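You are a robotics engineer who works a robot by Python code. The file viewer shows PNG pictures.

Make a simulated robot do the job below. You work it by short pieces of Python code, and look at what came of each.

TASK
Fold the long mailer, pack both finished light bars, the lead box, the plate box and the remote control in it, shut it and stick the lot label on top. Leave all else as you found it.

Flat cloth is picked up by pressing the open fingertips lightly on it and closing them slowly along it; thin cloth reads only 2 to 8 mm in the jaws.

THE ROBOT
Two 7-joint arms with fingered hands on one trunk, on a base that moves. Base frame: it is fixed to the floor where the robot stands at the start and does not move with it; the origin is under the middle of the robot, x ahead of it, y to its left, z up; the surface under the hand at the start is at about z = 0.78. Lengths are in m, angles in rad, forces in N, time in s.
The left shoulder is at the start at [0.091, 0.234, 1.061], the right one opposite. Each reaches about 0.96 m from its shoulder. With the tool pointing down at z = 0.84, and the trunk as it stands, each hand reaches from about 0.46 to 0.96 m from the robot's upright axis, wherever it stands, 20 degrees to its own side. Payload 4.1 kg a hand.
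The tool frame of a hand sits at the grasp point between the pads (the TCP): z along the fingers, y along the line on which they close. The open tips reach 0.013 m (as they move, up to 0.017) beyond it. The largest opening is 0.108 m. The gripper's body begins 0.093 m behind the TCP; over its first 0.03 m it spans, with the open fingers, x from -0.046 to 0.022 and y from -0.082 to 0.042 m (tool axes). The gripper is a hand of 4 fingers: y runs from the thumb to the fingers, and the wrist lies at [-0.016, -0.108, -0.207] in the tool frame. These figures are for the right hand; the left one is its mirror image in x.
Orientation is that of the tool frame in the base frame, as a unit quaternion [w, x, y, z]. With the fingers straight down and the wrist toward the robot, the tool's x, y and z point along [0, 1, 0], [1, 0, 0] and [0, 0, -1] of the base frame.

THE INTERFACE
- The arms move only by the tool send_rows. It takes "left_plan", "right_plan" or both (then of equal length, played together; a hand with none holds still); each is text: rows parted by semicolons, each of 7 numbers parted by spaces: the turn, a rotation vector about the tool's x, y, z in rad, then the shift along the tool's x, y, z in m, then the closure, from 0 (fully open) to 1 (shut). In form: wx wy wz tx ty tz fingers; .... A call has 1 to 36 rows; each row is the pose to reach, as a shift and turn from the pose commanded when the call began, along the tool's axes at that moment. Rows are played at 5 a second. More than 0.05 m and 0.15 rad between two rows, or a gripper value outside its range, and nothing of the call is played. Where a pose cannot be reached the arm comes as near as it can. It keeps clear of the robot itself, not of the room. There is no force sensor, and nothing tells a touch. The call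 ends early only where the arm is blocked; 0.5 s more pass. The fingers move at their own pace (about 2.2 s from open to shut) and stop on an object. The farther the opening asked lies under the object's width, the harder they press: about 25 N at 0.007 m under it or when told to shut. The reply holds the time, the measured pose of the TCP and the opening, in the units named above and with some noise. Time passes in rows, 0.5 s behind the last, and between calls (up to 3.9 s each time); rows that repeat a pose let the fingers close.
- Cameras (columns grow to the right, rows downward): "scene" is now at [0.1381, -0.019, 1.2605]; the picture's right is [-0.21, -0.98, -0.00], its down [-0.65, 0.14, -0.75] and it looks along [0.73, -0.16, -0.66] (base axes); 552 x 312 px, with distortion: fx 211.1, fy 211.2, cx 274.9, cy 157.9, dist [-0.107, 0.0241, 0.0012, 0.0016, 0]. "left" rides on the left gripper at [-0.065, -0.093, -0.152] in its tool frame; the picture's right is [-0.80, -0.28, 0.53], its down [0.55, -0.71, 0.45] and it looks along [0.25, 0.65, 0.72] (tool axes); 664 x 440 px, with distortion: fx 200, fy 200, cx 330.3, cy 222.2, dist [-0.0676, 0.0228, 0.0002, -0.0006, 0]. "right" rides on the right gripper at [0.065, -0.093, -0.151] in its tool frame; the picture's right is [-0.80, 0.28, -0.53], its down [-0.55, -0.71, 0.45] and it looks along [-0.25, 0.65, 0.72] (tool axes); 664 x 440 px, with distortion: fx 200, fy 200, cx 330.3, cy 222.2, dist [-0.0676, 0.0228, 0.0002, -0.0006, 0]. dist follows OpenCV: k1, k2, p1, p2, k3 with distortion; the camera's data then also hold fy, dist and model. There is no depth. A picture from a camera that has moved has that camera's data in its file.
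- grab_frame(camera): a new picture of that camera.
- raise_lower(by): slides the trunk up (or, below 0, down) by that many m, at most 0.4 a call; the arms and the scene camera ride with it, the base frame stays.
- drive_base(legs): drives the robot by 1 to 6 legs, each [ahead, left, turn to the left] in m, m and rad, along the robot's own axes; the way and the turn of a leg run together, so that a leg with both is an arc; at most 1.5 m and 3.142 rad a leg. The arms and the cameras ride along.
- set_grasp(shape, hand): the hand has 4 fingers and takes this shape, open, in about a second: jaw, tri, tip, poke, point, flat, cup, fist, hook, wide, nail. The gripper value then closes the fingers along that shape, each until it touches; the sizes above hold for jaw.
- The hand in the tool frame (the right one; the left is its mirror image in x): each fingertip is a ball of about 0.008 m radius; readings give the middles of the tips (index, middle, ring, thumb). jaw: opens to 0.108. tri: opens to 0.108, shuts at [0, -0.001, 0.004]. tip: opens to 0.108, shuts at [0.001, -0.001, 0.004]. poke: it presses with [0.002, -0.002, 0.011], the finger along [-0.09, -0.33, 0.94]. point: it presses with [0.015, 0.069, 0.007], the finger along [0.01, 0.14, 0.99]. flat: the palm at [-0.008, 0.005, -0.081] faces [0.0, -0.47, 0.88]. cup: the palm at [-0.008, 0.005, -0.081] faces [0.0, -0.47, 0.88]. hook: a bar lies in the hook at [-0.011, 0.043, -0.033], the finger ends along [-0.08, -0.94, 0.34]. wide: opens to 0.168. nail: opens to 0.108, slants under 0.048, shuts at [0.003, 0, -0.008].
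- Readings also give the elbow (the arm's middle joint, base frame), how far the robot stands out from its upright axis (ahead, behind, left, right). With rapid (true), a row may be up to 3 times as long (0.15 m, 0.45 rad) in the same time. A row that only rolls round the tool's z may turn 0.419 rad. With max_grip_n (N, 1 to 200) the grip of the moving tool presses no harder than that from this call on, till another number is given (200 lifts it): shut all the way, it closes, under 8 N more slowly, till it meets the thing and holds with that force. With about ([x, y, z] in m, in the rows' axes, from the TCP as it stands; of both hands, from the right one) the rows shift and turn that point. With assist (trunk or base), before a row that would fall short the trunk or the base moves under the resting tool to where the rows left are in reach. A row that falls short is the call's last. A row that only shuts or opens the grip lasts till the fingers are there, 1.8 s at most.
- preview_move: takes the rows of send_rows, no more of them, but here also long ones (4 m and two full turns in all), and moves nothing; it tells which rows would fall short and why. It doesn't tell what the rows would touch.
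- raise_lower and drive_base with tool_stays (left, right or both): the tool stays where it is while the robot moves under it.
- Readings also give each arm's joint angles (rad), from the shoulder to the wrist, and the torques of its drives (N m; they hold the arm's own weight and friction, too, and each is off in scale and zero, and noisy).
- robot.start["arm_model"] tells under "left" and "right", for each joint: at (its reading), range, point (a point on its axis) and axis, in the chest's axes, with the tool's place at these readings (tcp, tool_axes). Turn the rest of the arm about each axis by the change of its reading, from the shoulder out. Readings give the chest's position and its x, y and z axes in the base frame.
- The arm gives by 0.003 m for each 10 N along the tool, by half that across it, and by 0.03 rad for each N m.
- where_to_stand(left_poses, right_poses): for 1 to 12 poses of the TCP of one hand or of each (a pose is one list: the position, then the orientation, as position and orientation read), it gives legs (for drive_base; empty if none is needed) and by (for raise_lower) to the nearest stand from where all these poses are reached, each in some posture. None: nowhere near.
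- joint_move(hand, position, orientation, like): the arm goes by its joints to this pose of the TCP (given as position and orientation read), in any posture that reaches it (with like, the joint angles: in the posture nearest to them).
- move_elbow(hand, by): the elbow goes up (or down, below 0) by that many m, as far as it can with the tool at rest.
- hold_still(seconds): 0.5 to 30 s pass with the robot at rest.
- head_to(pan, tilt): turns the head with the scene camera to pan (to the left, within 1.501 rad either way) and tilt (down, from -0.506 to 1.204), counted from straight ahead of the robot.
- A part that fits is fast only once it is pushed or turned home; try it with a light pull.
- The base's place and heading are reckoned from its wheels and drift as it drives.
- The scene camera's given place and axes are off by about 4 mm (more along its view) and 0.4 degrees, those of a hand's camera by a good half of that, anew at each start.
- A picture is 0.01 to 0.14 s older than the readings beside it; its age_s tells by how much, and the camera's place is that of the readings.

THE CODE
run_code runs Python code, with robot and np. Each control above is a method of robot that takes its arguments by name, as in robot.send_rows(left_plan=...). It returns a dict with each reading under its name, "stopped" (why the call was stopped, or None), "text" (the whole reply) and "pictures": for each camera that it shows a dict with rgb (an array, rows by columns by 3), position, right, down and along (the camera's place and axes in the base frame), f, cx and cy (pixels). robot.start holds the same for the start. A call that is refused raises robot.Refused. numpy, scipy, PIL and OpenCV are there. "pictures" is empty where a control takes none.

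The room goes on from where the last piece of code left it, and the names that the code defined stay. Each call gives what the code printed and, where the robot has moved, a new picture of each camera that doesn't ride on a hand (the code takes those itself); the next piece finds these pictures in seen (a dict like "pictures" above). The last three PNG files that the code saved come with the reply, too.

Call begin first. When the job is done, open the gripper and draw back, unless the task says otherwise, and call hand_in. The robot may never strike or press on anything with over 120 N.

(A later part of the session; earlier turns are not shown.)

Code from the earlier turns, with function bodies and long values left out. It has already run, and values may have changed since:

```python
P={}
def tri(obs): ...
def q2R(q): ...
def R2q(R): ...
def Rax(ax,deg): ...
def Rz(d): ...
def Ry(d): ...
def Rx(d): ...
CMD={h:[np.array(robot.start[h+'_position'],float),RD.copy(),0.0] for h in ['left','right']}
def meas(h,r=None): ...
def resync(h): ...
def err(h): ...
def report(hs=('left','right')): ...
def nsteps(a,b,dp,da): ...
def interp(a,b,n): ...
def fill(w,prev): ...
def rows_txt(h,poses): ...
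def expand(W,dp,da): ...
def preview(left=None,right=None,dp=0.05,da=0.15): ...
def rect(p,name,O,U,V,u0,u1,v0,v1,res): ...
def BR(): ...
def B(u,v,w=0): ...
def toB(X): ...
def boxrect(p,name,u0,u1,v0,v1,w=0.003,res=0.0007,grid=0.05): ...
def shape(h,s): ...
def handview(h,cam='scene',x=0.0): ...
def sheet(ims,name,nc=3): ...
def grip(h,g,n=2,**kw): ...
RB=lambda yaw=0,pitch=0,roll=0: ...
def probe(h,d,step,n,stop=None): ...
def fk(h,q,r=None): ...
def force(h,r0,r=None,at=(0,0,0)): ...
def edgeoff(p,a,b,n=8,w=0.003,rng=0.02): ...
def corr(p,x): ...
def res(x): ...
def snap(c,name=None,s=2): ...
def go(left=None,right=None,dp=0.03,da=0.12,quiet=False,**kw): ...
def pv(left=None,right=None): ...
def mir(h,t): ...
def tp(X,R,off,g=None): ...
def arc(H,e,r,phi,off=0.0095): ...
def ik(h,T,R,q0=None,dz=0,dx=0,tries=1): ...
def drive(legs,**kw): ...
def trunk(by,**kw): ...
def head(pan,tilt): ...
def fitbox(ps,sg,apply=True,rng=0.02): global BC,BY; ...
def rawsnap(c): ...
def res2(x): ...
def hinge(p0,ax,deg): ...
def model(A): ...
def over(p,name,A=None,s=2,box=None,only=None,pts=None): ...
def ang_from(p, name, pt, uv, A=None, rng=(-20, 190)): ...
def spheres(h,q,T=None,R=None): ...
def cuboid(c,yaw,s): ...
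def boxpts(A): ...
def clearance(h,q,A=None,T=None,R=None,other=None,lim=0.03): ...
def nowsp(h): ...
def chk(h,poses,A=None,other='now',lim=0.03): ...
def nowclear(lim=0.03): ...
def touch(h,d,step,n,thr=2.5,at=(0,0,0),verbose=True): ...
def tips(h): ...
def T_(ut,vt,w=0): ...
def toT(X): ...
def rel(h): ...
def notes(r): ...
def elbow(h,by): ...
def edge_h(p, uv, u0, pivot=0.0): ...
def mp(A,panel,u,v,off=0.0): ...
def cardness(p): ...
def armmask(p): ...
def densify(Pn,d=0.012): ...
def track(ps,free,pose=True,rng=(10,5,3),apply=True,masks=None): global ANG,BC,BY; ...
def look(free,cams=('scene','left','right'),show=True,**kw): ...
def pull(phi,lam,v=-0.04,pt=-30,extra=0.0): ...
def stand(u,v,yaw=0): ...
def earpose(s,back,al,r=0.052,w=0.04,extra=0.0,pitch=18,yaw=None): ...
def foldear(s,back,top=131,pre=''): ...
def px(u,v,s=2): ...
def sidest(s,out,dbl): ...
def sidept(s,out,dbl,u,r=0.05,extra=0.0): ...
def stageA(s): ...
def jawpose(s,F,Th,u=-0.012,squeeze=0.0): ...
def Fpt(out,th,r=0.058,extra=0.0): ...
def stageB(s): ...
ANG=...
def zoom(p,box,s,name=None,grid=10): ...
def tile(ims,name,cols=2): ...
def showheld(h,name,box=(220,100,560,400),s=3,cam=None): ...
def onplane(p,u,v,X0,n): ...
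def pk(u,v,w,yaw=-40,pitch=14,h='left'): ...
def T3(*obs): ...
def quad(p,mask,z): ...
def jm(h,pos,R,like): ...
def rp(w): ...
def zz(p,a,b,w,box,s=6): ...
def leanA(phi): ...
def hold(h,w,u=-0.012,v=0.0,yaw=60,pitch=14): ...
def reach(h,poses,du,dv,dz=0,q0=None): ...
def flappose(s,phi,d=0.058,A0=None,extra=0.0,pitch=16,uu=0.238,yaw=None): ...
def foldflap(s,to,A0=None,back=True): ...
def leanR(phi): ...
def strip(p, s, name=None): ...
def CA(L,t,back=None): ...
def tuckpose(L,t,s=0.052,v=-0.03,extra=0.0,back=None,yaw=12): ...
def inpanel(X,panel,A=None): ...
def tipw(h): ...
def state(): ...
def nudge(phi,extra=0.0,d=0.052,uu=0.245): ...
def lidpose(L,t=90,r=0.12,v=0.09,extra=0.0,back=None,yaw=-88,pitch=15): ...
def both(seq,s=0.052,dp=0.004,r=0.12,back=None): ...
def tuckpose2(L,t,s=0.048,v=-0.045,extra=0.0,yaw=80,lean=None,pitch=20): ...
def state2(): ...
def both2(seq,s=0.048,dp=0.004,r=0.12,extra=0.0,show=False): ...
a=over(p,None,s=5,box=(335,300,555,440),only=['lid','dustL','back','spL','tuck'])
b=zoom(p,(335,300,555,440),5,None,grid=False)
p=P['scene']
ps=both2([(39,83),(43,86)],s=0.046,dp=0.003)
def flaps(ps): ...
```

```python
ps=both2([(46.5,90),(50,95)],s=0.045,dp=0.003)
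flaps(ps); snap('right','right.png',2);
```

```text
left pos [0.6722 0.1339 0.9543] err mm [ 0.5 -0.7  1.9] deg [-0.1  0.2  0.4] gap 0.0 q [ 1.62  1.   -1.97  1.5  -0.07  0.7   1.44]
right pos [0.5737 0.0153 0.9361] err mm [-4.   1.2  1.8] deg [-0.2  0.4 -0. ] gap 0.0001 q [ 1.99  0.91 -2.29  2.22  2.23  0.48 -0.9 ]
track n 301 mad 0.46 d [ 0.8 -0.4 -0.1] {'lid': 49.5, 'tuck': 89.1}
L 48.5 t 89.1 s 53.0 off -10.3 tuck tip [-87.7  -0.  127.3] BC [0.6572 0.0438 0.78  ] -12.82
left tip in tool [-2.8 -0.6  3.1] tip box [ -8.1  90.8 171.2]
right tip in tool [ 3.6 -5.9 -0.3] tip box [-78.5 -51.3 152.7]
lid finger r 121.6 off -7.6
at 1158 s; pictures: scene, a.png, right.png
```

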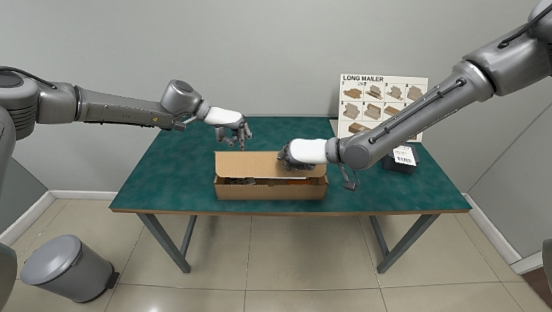

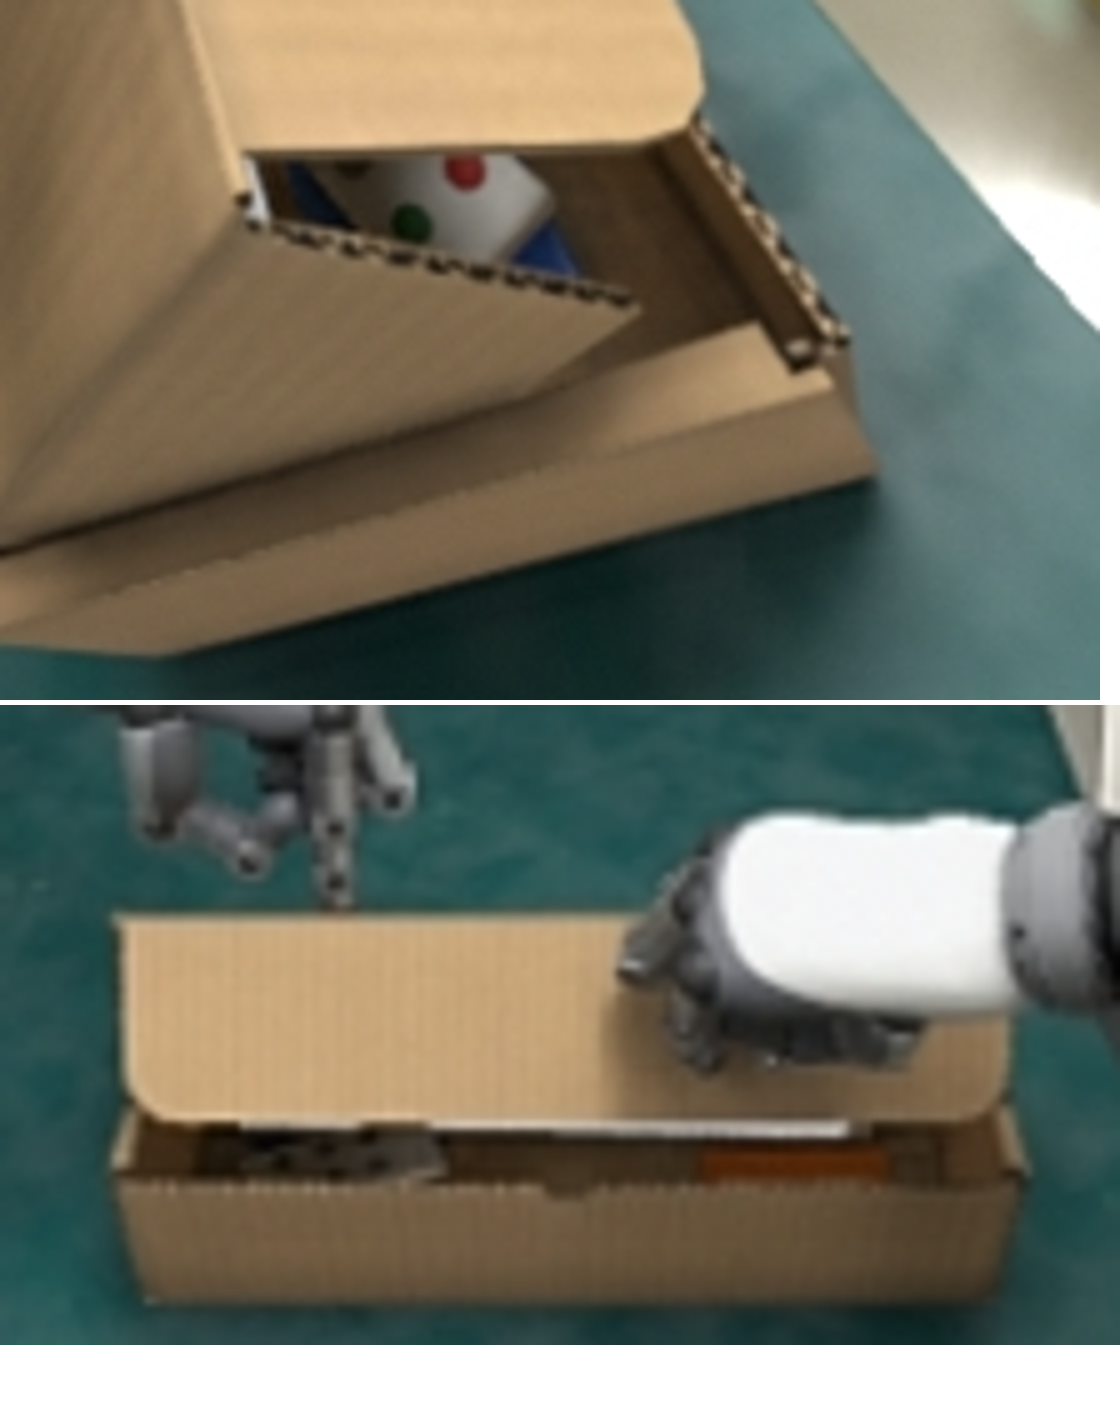

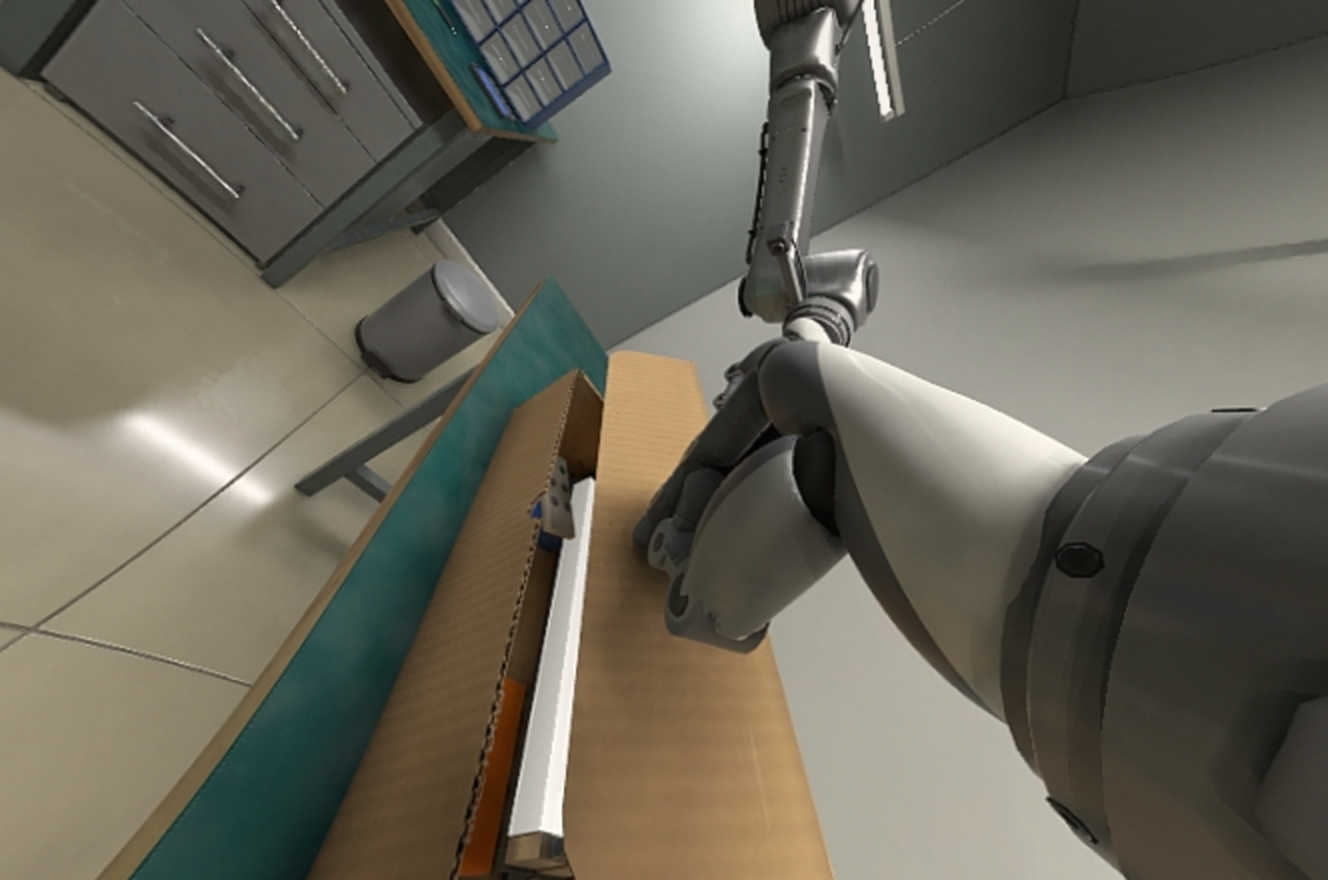

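```python
for L in (50,54,57,60,63,66,70):
    print(L,[(t,tuple(np.round(toB(mp(CA(L,t),'tuck',0.389,0,-0.0015))[[0,2]]*1000).astype(int).tolist())) for t in (96,100,104,108,112)])
print('front top',np.round(toB(mp(ANG,'front',-0.159,0,0.0015))*1000,1))
ps=both2([(52,102),(54,108)],s=0.045,dp=0.003)
flaps(ps); snap('right','right.png',2);
```

```text
50 [(96, (-83, 118)), (100, (-78, 115)), (104, (-73, 113)), (108, (-68, 110)), (112, (-63, 108))]
54 [(96, (-85, 107)), (100, (-80, 104)), (104, (-75, 102)), (108, (-70, 100)), (112, (-65, 98))]
57 [(96, (-85, 98)), (100, (-81, 96)), (104, (-75, 94)), (108, (-70, 92)), (112, (-65, 91))]
60 [(96, (-86, 90)), (100, (-81, 88)), (104, (-76, 86)), (108, (-70, 85)), (112, (-65, 83))]
63 [(96, (-86, 81)), (100, (-81, 79)), (104, (-76, 78)), (108, (-70, 77)), (112, (-65, 76))]
66 [(96, (-86, 73)), (100, (-80, 71)), (104, (-75, 70)), (108, (-70, 69)), (112, (-64, 69))]
70 [(96, (-84, 61)), (100, (-79, 60)), (104, (-74, 59)), (108, (-68, 59)), (112, (-63, 59))]
front top [-80.8   0.   83.9]
left pos [0.6666 0.1345 0.9477] err mm [-0.4 -0.7  1.5] deg [0.  0.1 0.5] gap 0.0 q [ 1.61  1.01 -1.97  1.52 -0.08  0.68  1.44]
right pos [0.5789 0.0134 0.9183] err mm [-3.1  0.6  0.6] deg [-0.3 -0.  -0. ] gap 0.0001 q [ 1.93  0.88 -2.28  2.22  2.29  0.58 -1.09]
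track n 315 mad 0.45 d [-0.   1.7  0.2] {'lid': 53.2, 'tuck': 102.3}
L 52.2 t 102.3 s 52.3 off -9.8 tuck tip [-75.    0.  107.1] BC [0.6576 0.0455 0.78  ] -12.64
left tip in tool [-2.3  1.9  3. ] tip box [-12.9  86.1 165.3]
right tip in tool [ 3.6 -5.9 -0.3] tip box [-72.7 -53.5 134.5]
lid finger r 121.0 off -7.8
at 1160 s; pictures: scene, a.png, right.png
```

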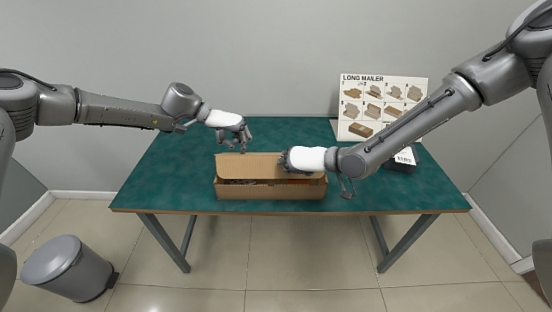

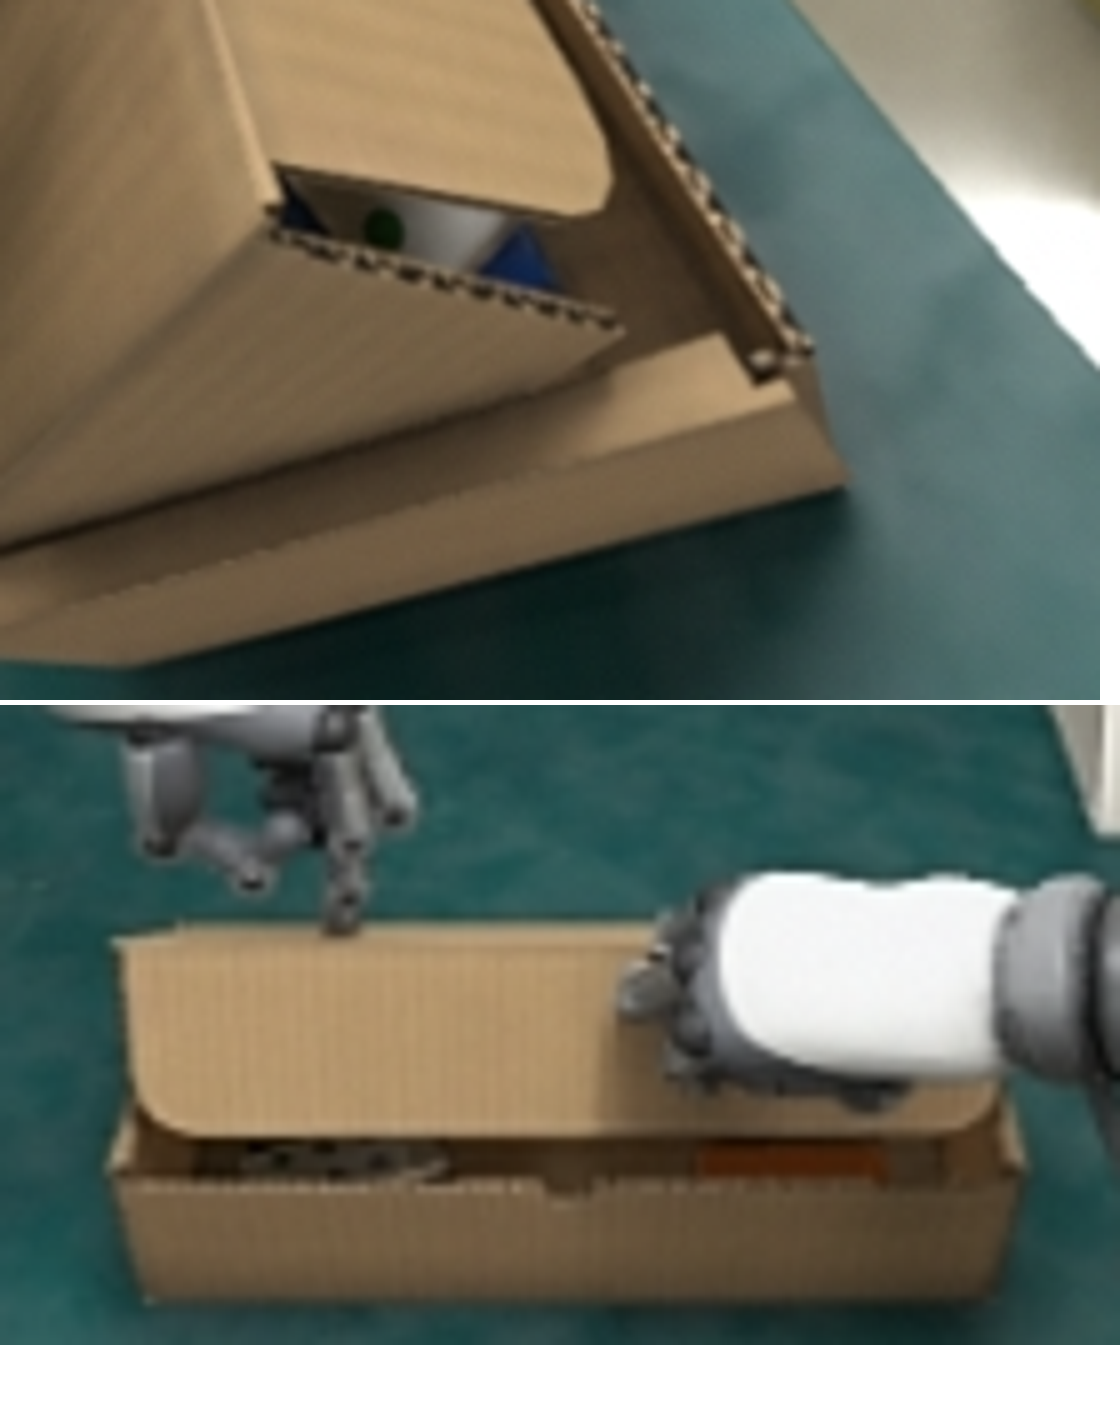

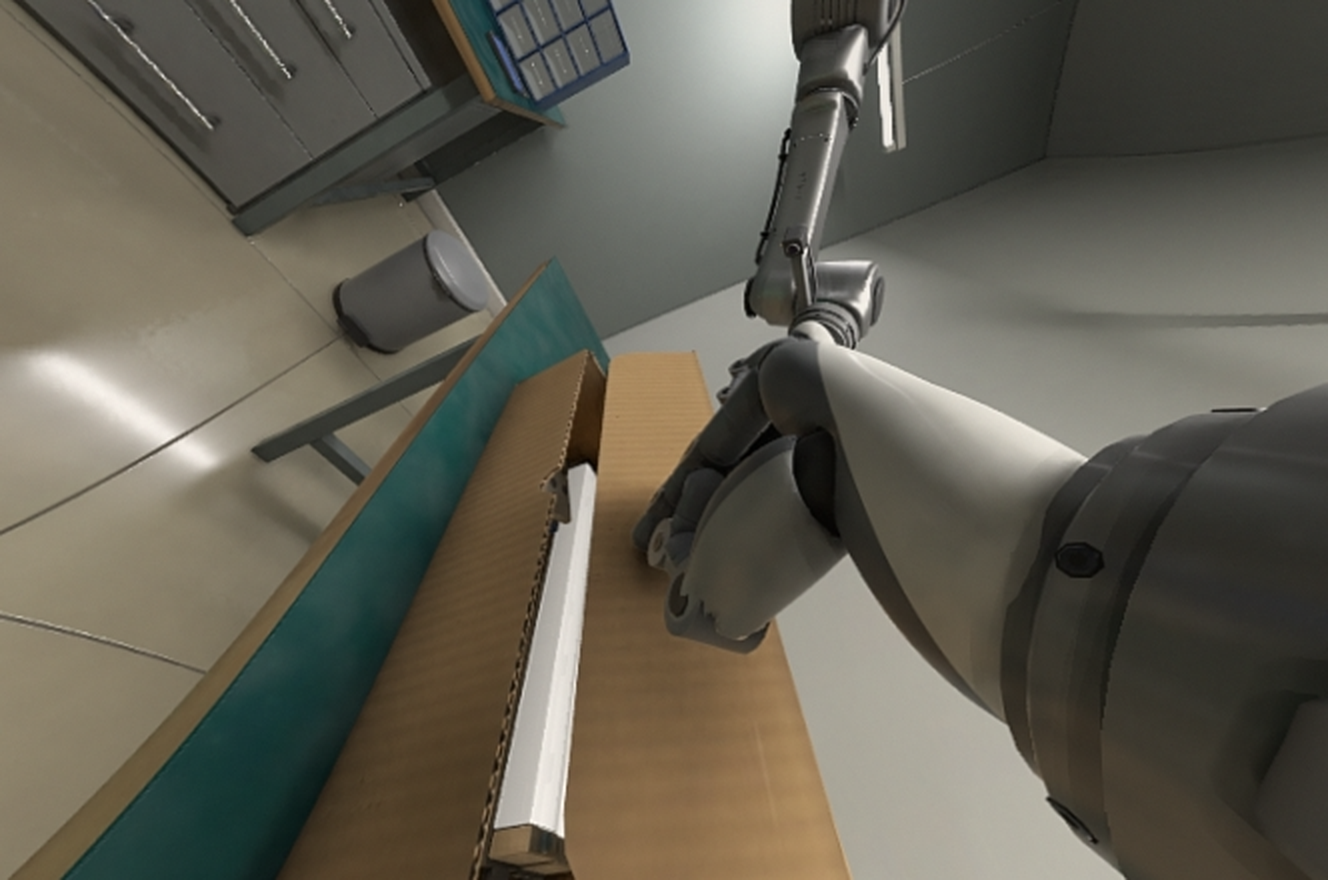

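```python
P_=[tuckpose2(L,t,s=0.043) for L,t in [(58,110),(61,111),(65,110)]]
chk('right',[p for p,A in P_],[A for p,A in P_])
ps=both2([(58,110),(61,111)],s=0.043,dp=0.003)
flaps(ps); snap('right','right.png',2);
```

```text
0 ikerr 0.0 margin 0.33 [ 1.8  1.  -2.1  2.2  2.4  0.4 -1.3] {'lid': ('PIP', 22), 'tuck': ('PIP', 22)}
1 ikerr 0.0 margin 0.33 [ 1.7  1.  -2.1  2.2  2.4  0.4 -1.3] {'lid': ('PIP', 18), 'tuck': ('PIP', 19)}
2 ikerr 0.0 margin 0.34 [ 1.7  1.  -2.   2.2  2.4  0.4 -1.4] {'lid': ('PIP', 16), 'tuck': ('PIP', 16)}
left pos [0.659  0.1398 0.9355] err mm [0.5 0.9 1. ] deg [0.  0.1 0.3] gap 0.0 q [ 1.59  1.02 -1.96  1.55 -0.09  0.66  1.42]
right pos [0.5774 0.0159 0.9022] err mm [-2.7  1.2  1.5] deg [-0.   0.3 -0.3] gap 0.0001 q [ 1.9   0.86 -2.29  2.22  2.29  0.62 -1.13]
track n 299 mad 0.46 d [-0.6 -0.8 -0.2] {'lid': 60.9, 'tuck': 103.9}
L 59.9 t 103.9 s 47.4 off -9.2 tuck tip [-74.4  -0.   85.8] BC [0.6568 0.0448 0.78  ] -12.84
left tip in tool [-3.7 -6.7  0.8] tip box [-22.9  99.2 153. ]
right tip in tool [ 4.  -8.9 -1.3] tip box [-74.7 -53.8 117.8]
lid finger r 121.4 off -8.3
at 1162 s; pictures: scene, a.png, right.png
```

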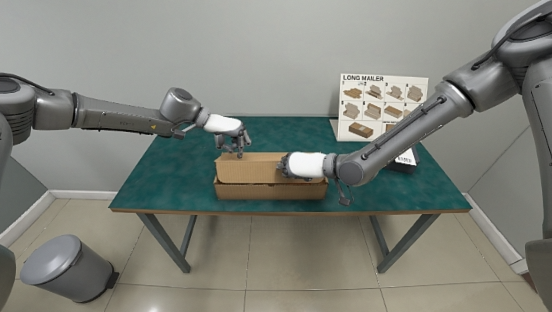

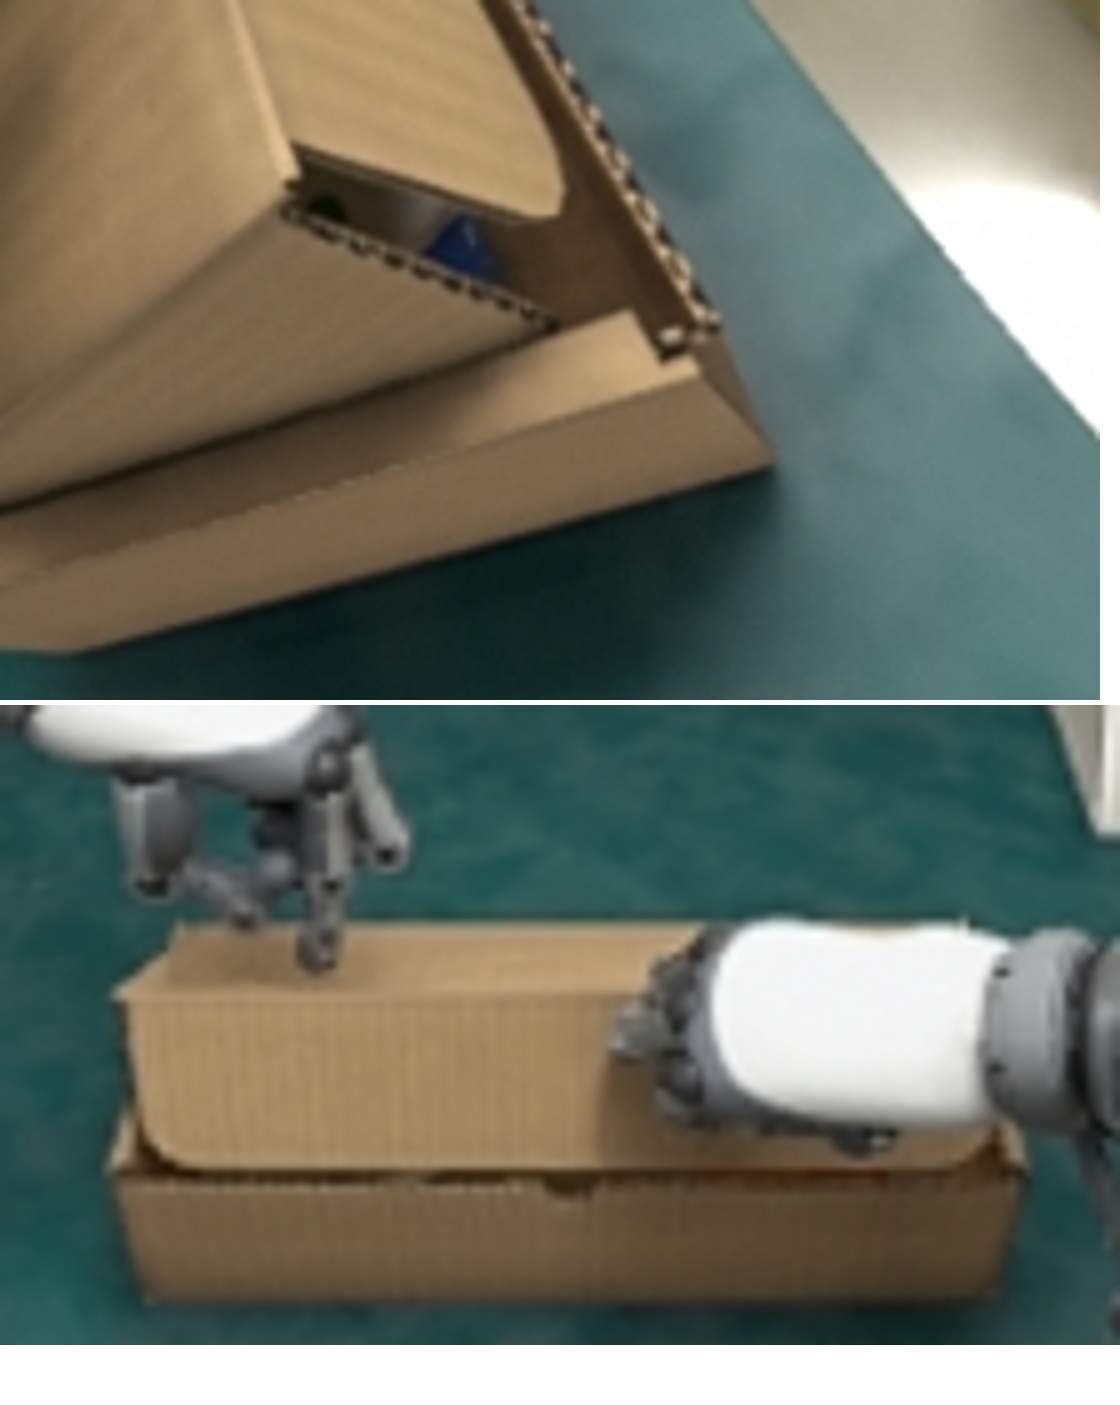

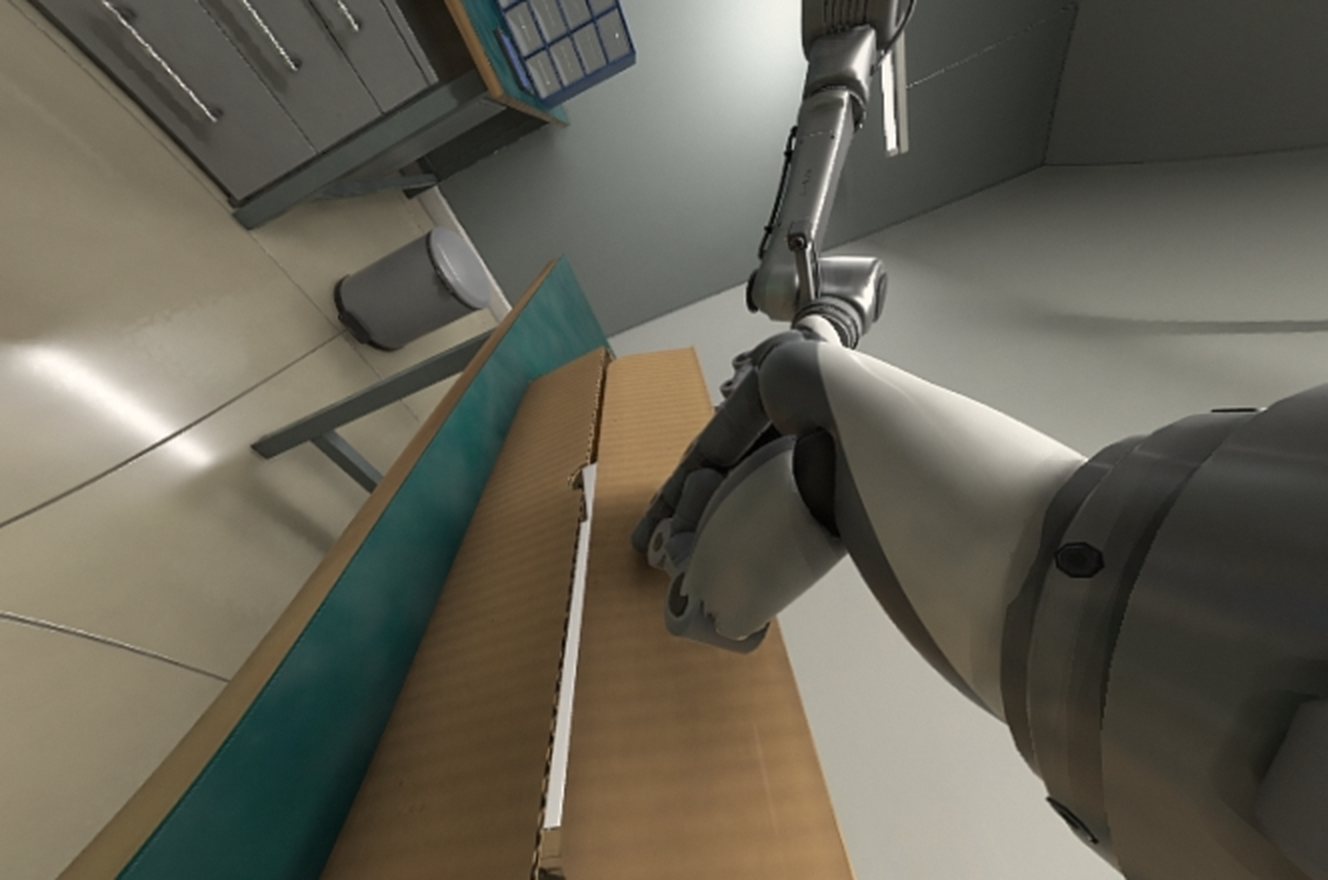

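```python
ps=both2([(64,111),(67.5,110)],s=0.040,dp=0.003)
flaps(ps); snap('right','right.png',2);
```

```text
left pos [0.6516 0.1408 0.9251] err mm [0.3 1.1 2.4] deg [0.  0.1 0.3] gap 0.0 q [ 1.56  1.02 -1.96  1.57 -0.09  0.63  1.41]
right pos [0.5718 0.0166 0.8869] err mm [-4.3  1.5 -0.1] deg [-0.   0.3 -0.1] gap 0.0001 q [ 1.86  0.85 -2.29  2.22  2.28  0.64 -1.14]
track n 325 mad 0.43 d [0.7 0.  0. ] {'lid': 67.5, 'tuck': 102.7}
L 66.5 t 102.7 s 46.8 off -11.0 tuck tip [-75.1   0.   68.6] BC [0.6574 0.0447 0.78  ] -12.81
left tip in tool [-3.7 -6.7  0.8] tip box [-30.9  98.5 142.6]
right tip in tool [ 4.1 -7.9  0.6] tip box [-80.1 -52.8 101.4]
lid finger r 122.8 off -9.4
at 1164 s; pictures: scene, a.png, right.png
```

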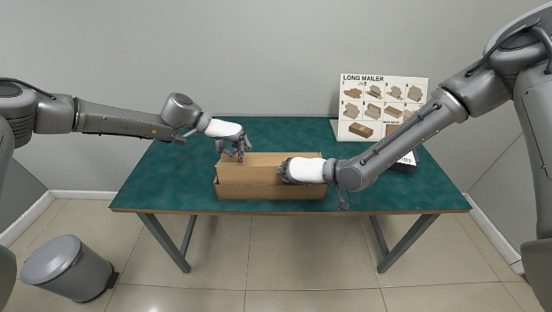

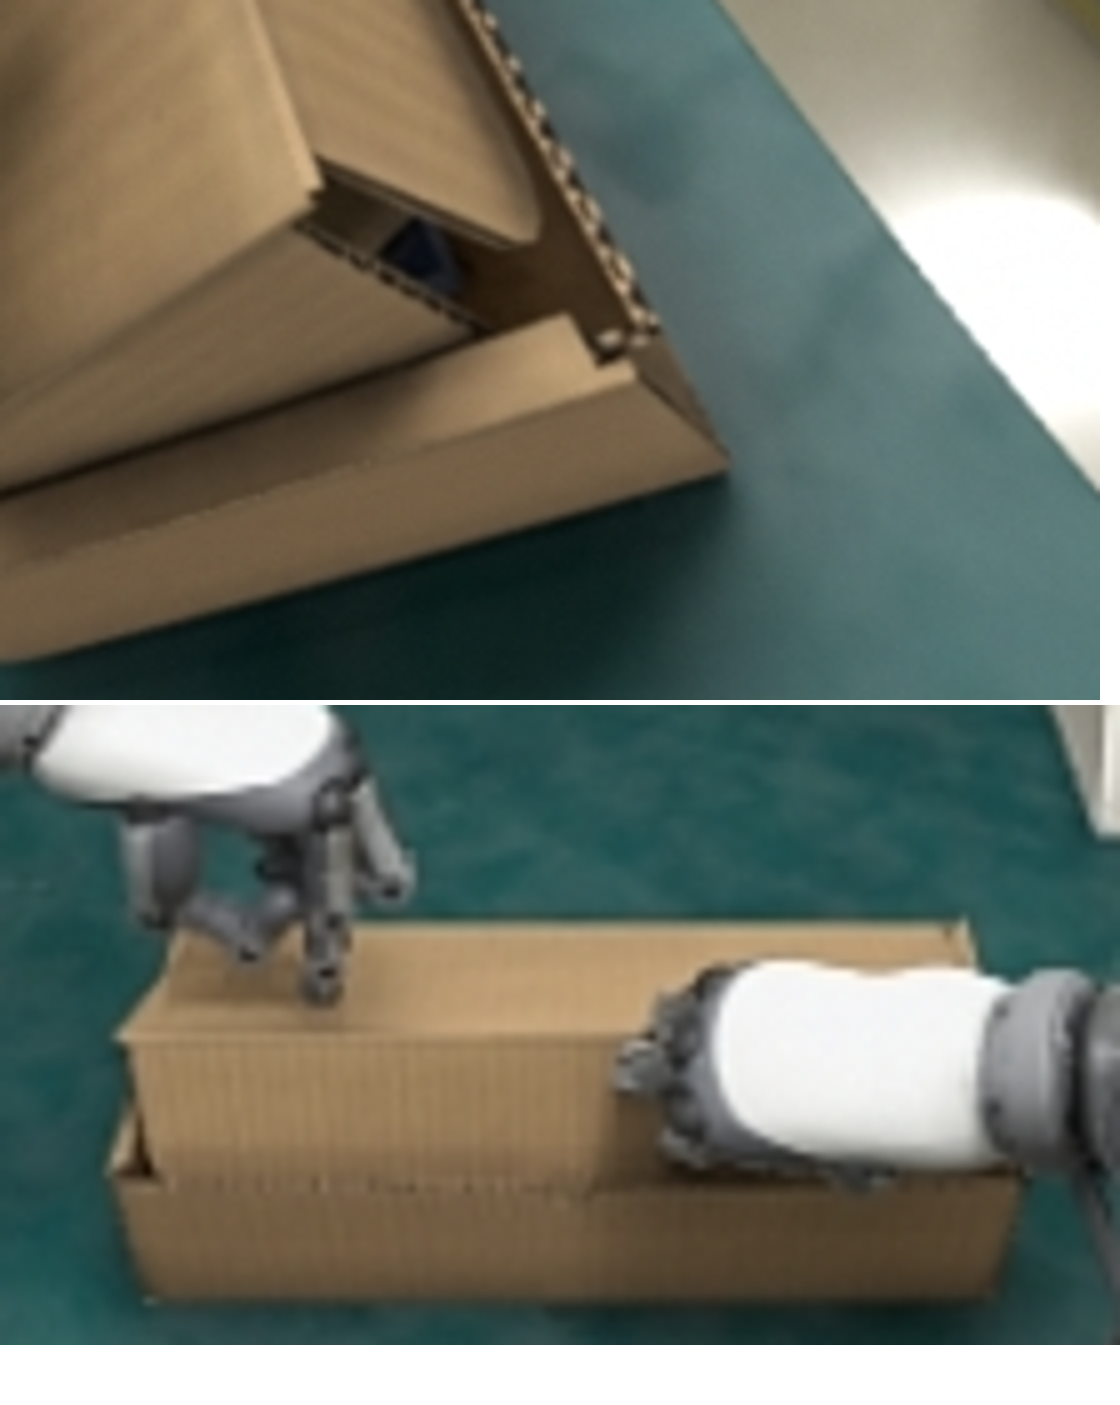

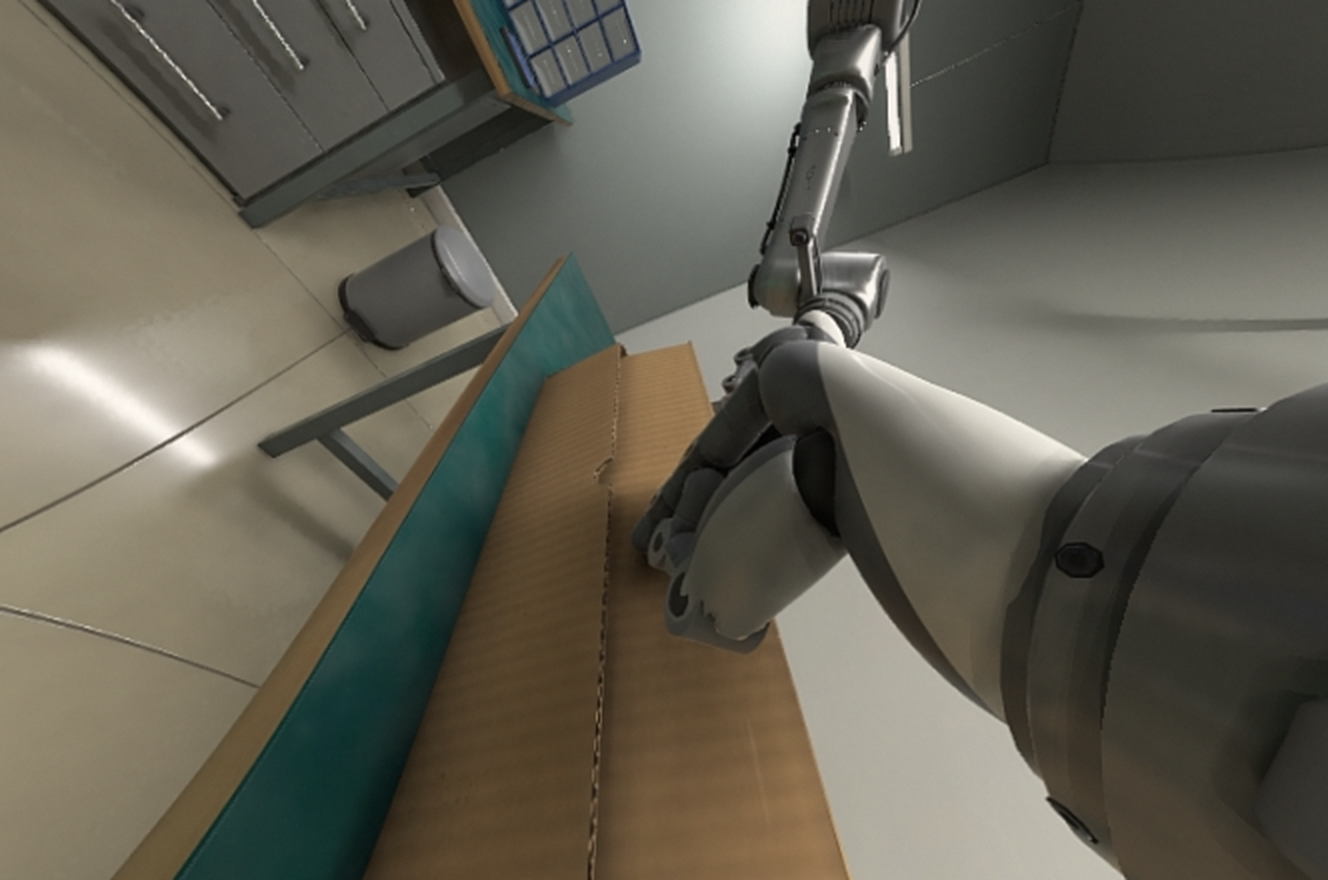

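```python
pr,Rr,_=CMD['right']
l=[lidpose(L,100)[0] for L in (71,75.5)]
rr=[(pr+BR()@np.array([-0.0015,0,0.001]),Rr,None),(pr+BR()@np.array([-0.004,0,0.002]),Rr,None)]
go(left=l+l[-1:],right=rr+rr[-1:],dp=0.003,da=0.05)
ANG.update(CA(74.5,98)); ps=look(['lid','tuck'],show=False); state2()
go(right=[(pr+BR()@np.array([-0.018,0,0.006]),Rr,None),(pr+BR()@np.array([-0.04,-0.02,0.03]),Rr,None)],dp=0.004)
ps=look(['lid','tuck','front'],show=False); state2()
flaps(ps); snap('right','right.png',2);
```

```text
left pos [0.6456 0.1423 0.9091] err mm [0.1 1.3 1.9] deg [-0.1  0.3  0.5] gap 0.0 q [ 1.53  1.02 -1.95  1.59 -0.1   0.61  1.39]
right pos [0.5706 0.0173 0.8897] err mm [-1.6  1.3  0.7] deg [0.  0.3 0. ] gap 0.0001 q [ 1.87  0.85 -2.3   2.23  2.29  0.65 -1.15]
track n 296 mad 0.45 d [0.2 0.3 0. ] {'lid': 75.0, 'tuck': 96.9}
L 74.0 t 96.9 s 23.6 off -9.2 tuck tip [-79.6   0.   49.6] BC [0.6577 0.045  0.78  ] -12.77
left tip in tool [-1.9  3.1  3.9] tip box [-35.1  88.2 126.2]
right tip in tool [ 3.6 -1.5  3.3] tip box [-80.  -45.9 104.7]
lid finger r 120.0 off -8.4
right pos [0.5319 0.0059 0.9175] err mm [-0.7  1.5  0.5] deg [ 0.   0.2 -0.3] gap 0.0001 q [ 1.91  0.98 -2.28  2.36  2.35  0.61 -1.25]
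track n 311 mad 0.44 d [ 1.  -0.9  0.4] {'lid': 75.0, 'tuck': 95.3, 'front': 84.0}
L 74.0 t 95.3 s 1.9 off -49.6 tuck tip [-81.7  -0.   49.8] BC [0.6585 0.0438 0.78  ] -12.36
left tip in tool [-3.2 -2.1  1.2] tip box [-36.6  94.8 127. ]
right tip in tool [ 2.8 -0.1  2.9] tip box [-116.3  -62.7  133.8]
lid finger r 121.7 off -8.9
at 1170 s; pictures: scene, a.png, right.png
```

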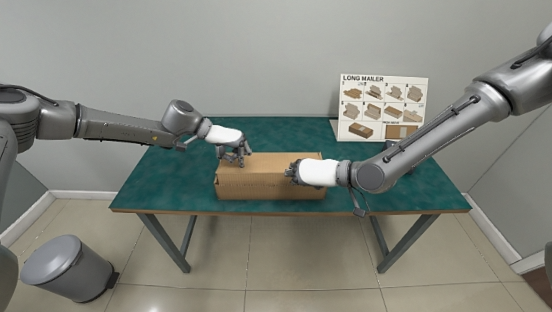

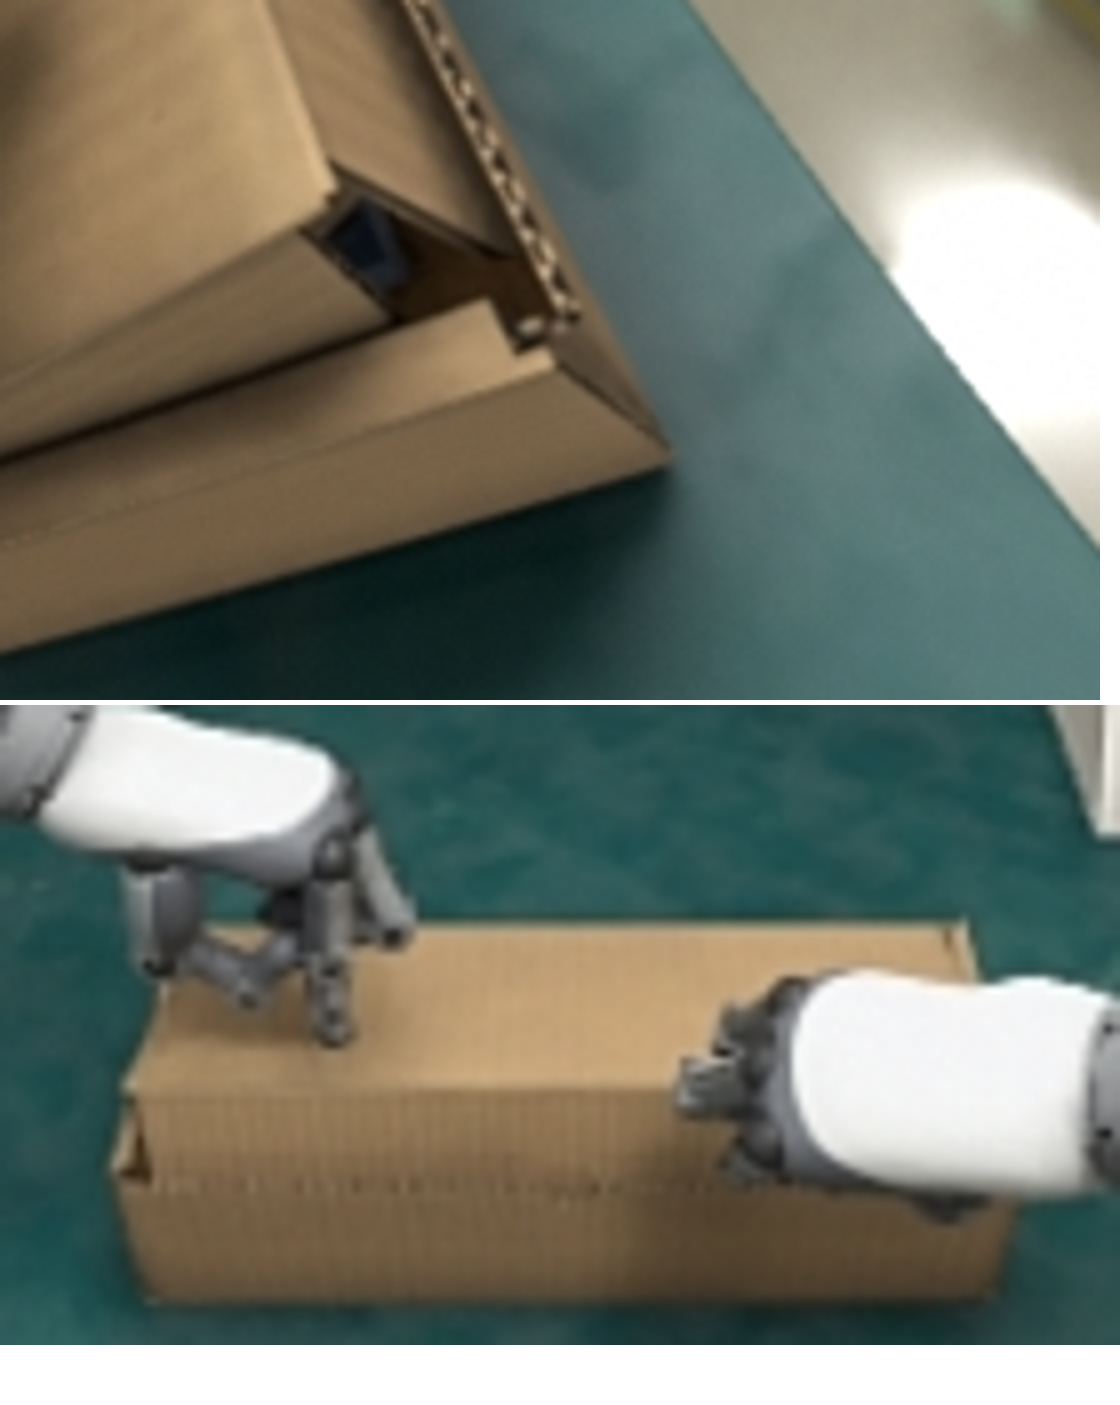

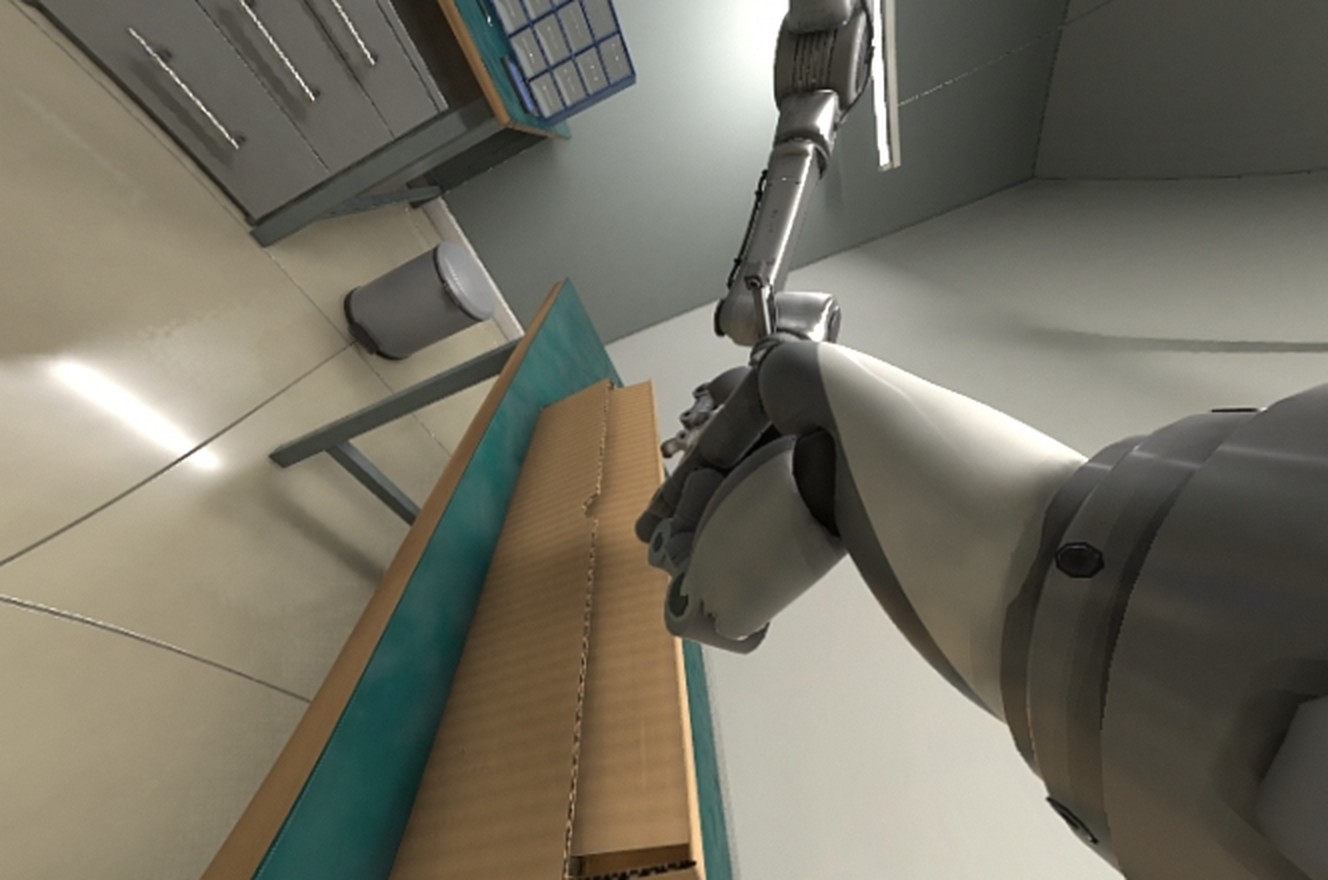

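```python
Rv=RB(80,10)
go(right=[(B(-0.10,-0.10,0.17),CMD['right'][1],None),(B(-0.03,-0.15,0.17),Rv,None)],dp=0.02,da=0.1)
ps=look(None,show=False); snap('right','b.png',2)
l=[lidpose(L,92)[0] for L in (80,85)]
go(left=l+l[-1:],dp=0.003)
ANG.update(CA(84,92)); ps=look(['lid','front'],show=False); state2()
flaps(ps); snap('right','right.png',2);
```

```text
right pos [ 0.5978 -0.096   0.9509] err mm [0.7 0.3 0.9] deg [ 0.2 -0.4  0.2] gap 0.0001 q [ 1.57  1.15 -1.59  1.82  2.33 -0.62 -0.84]
left pos [0.6406 0.1418 0.8882] err mm [-0.4  0.7  0.3] deg [0.  0.1 0. ] gap 0.0 q [ 1.49  1.01 -1.94  1.59 -0.1   0.58  1.37]
track n 451 mad 0.47 d [-0.9  0.7 -0.6] {'lid': 82.7, 'front': 82.5}
L 81.7 t 92.0 s -65.5 off 34.7 tuck tip [-80.   -0.   29.2] BC [0.6578 0.0447 0.78  ] -12.93
left tip in tool [-2.9  2.7  4.2] tip box [-41.2  87.  104.9]
right tip in tool [ 2.8 -0.1  2.9] tip box [ -29.8 -149.6  168. ]
lid finger r 120.8 off -2.5
at 1175 s; pictures: scene, b.png, a.png, right.png
```

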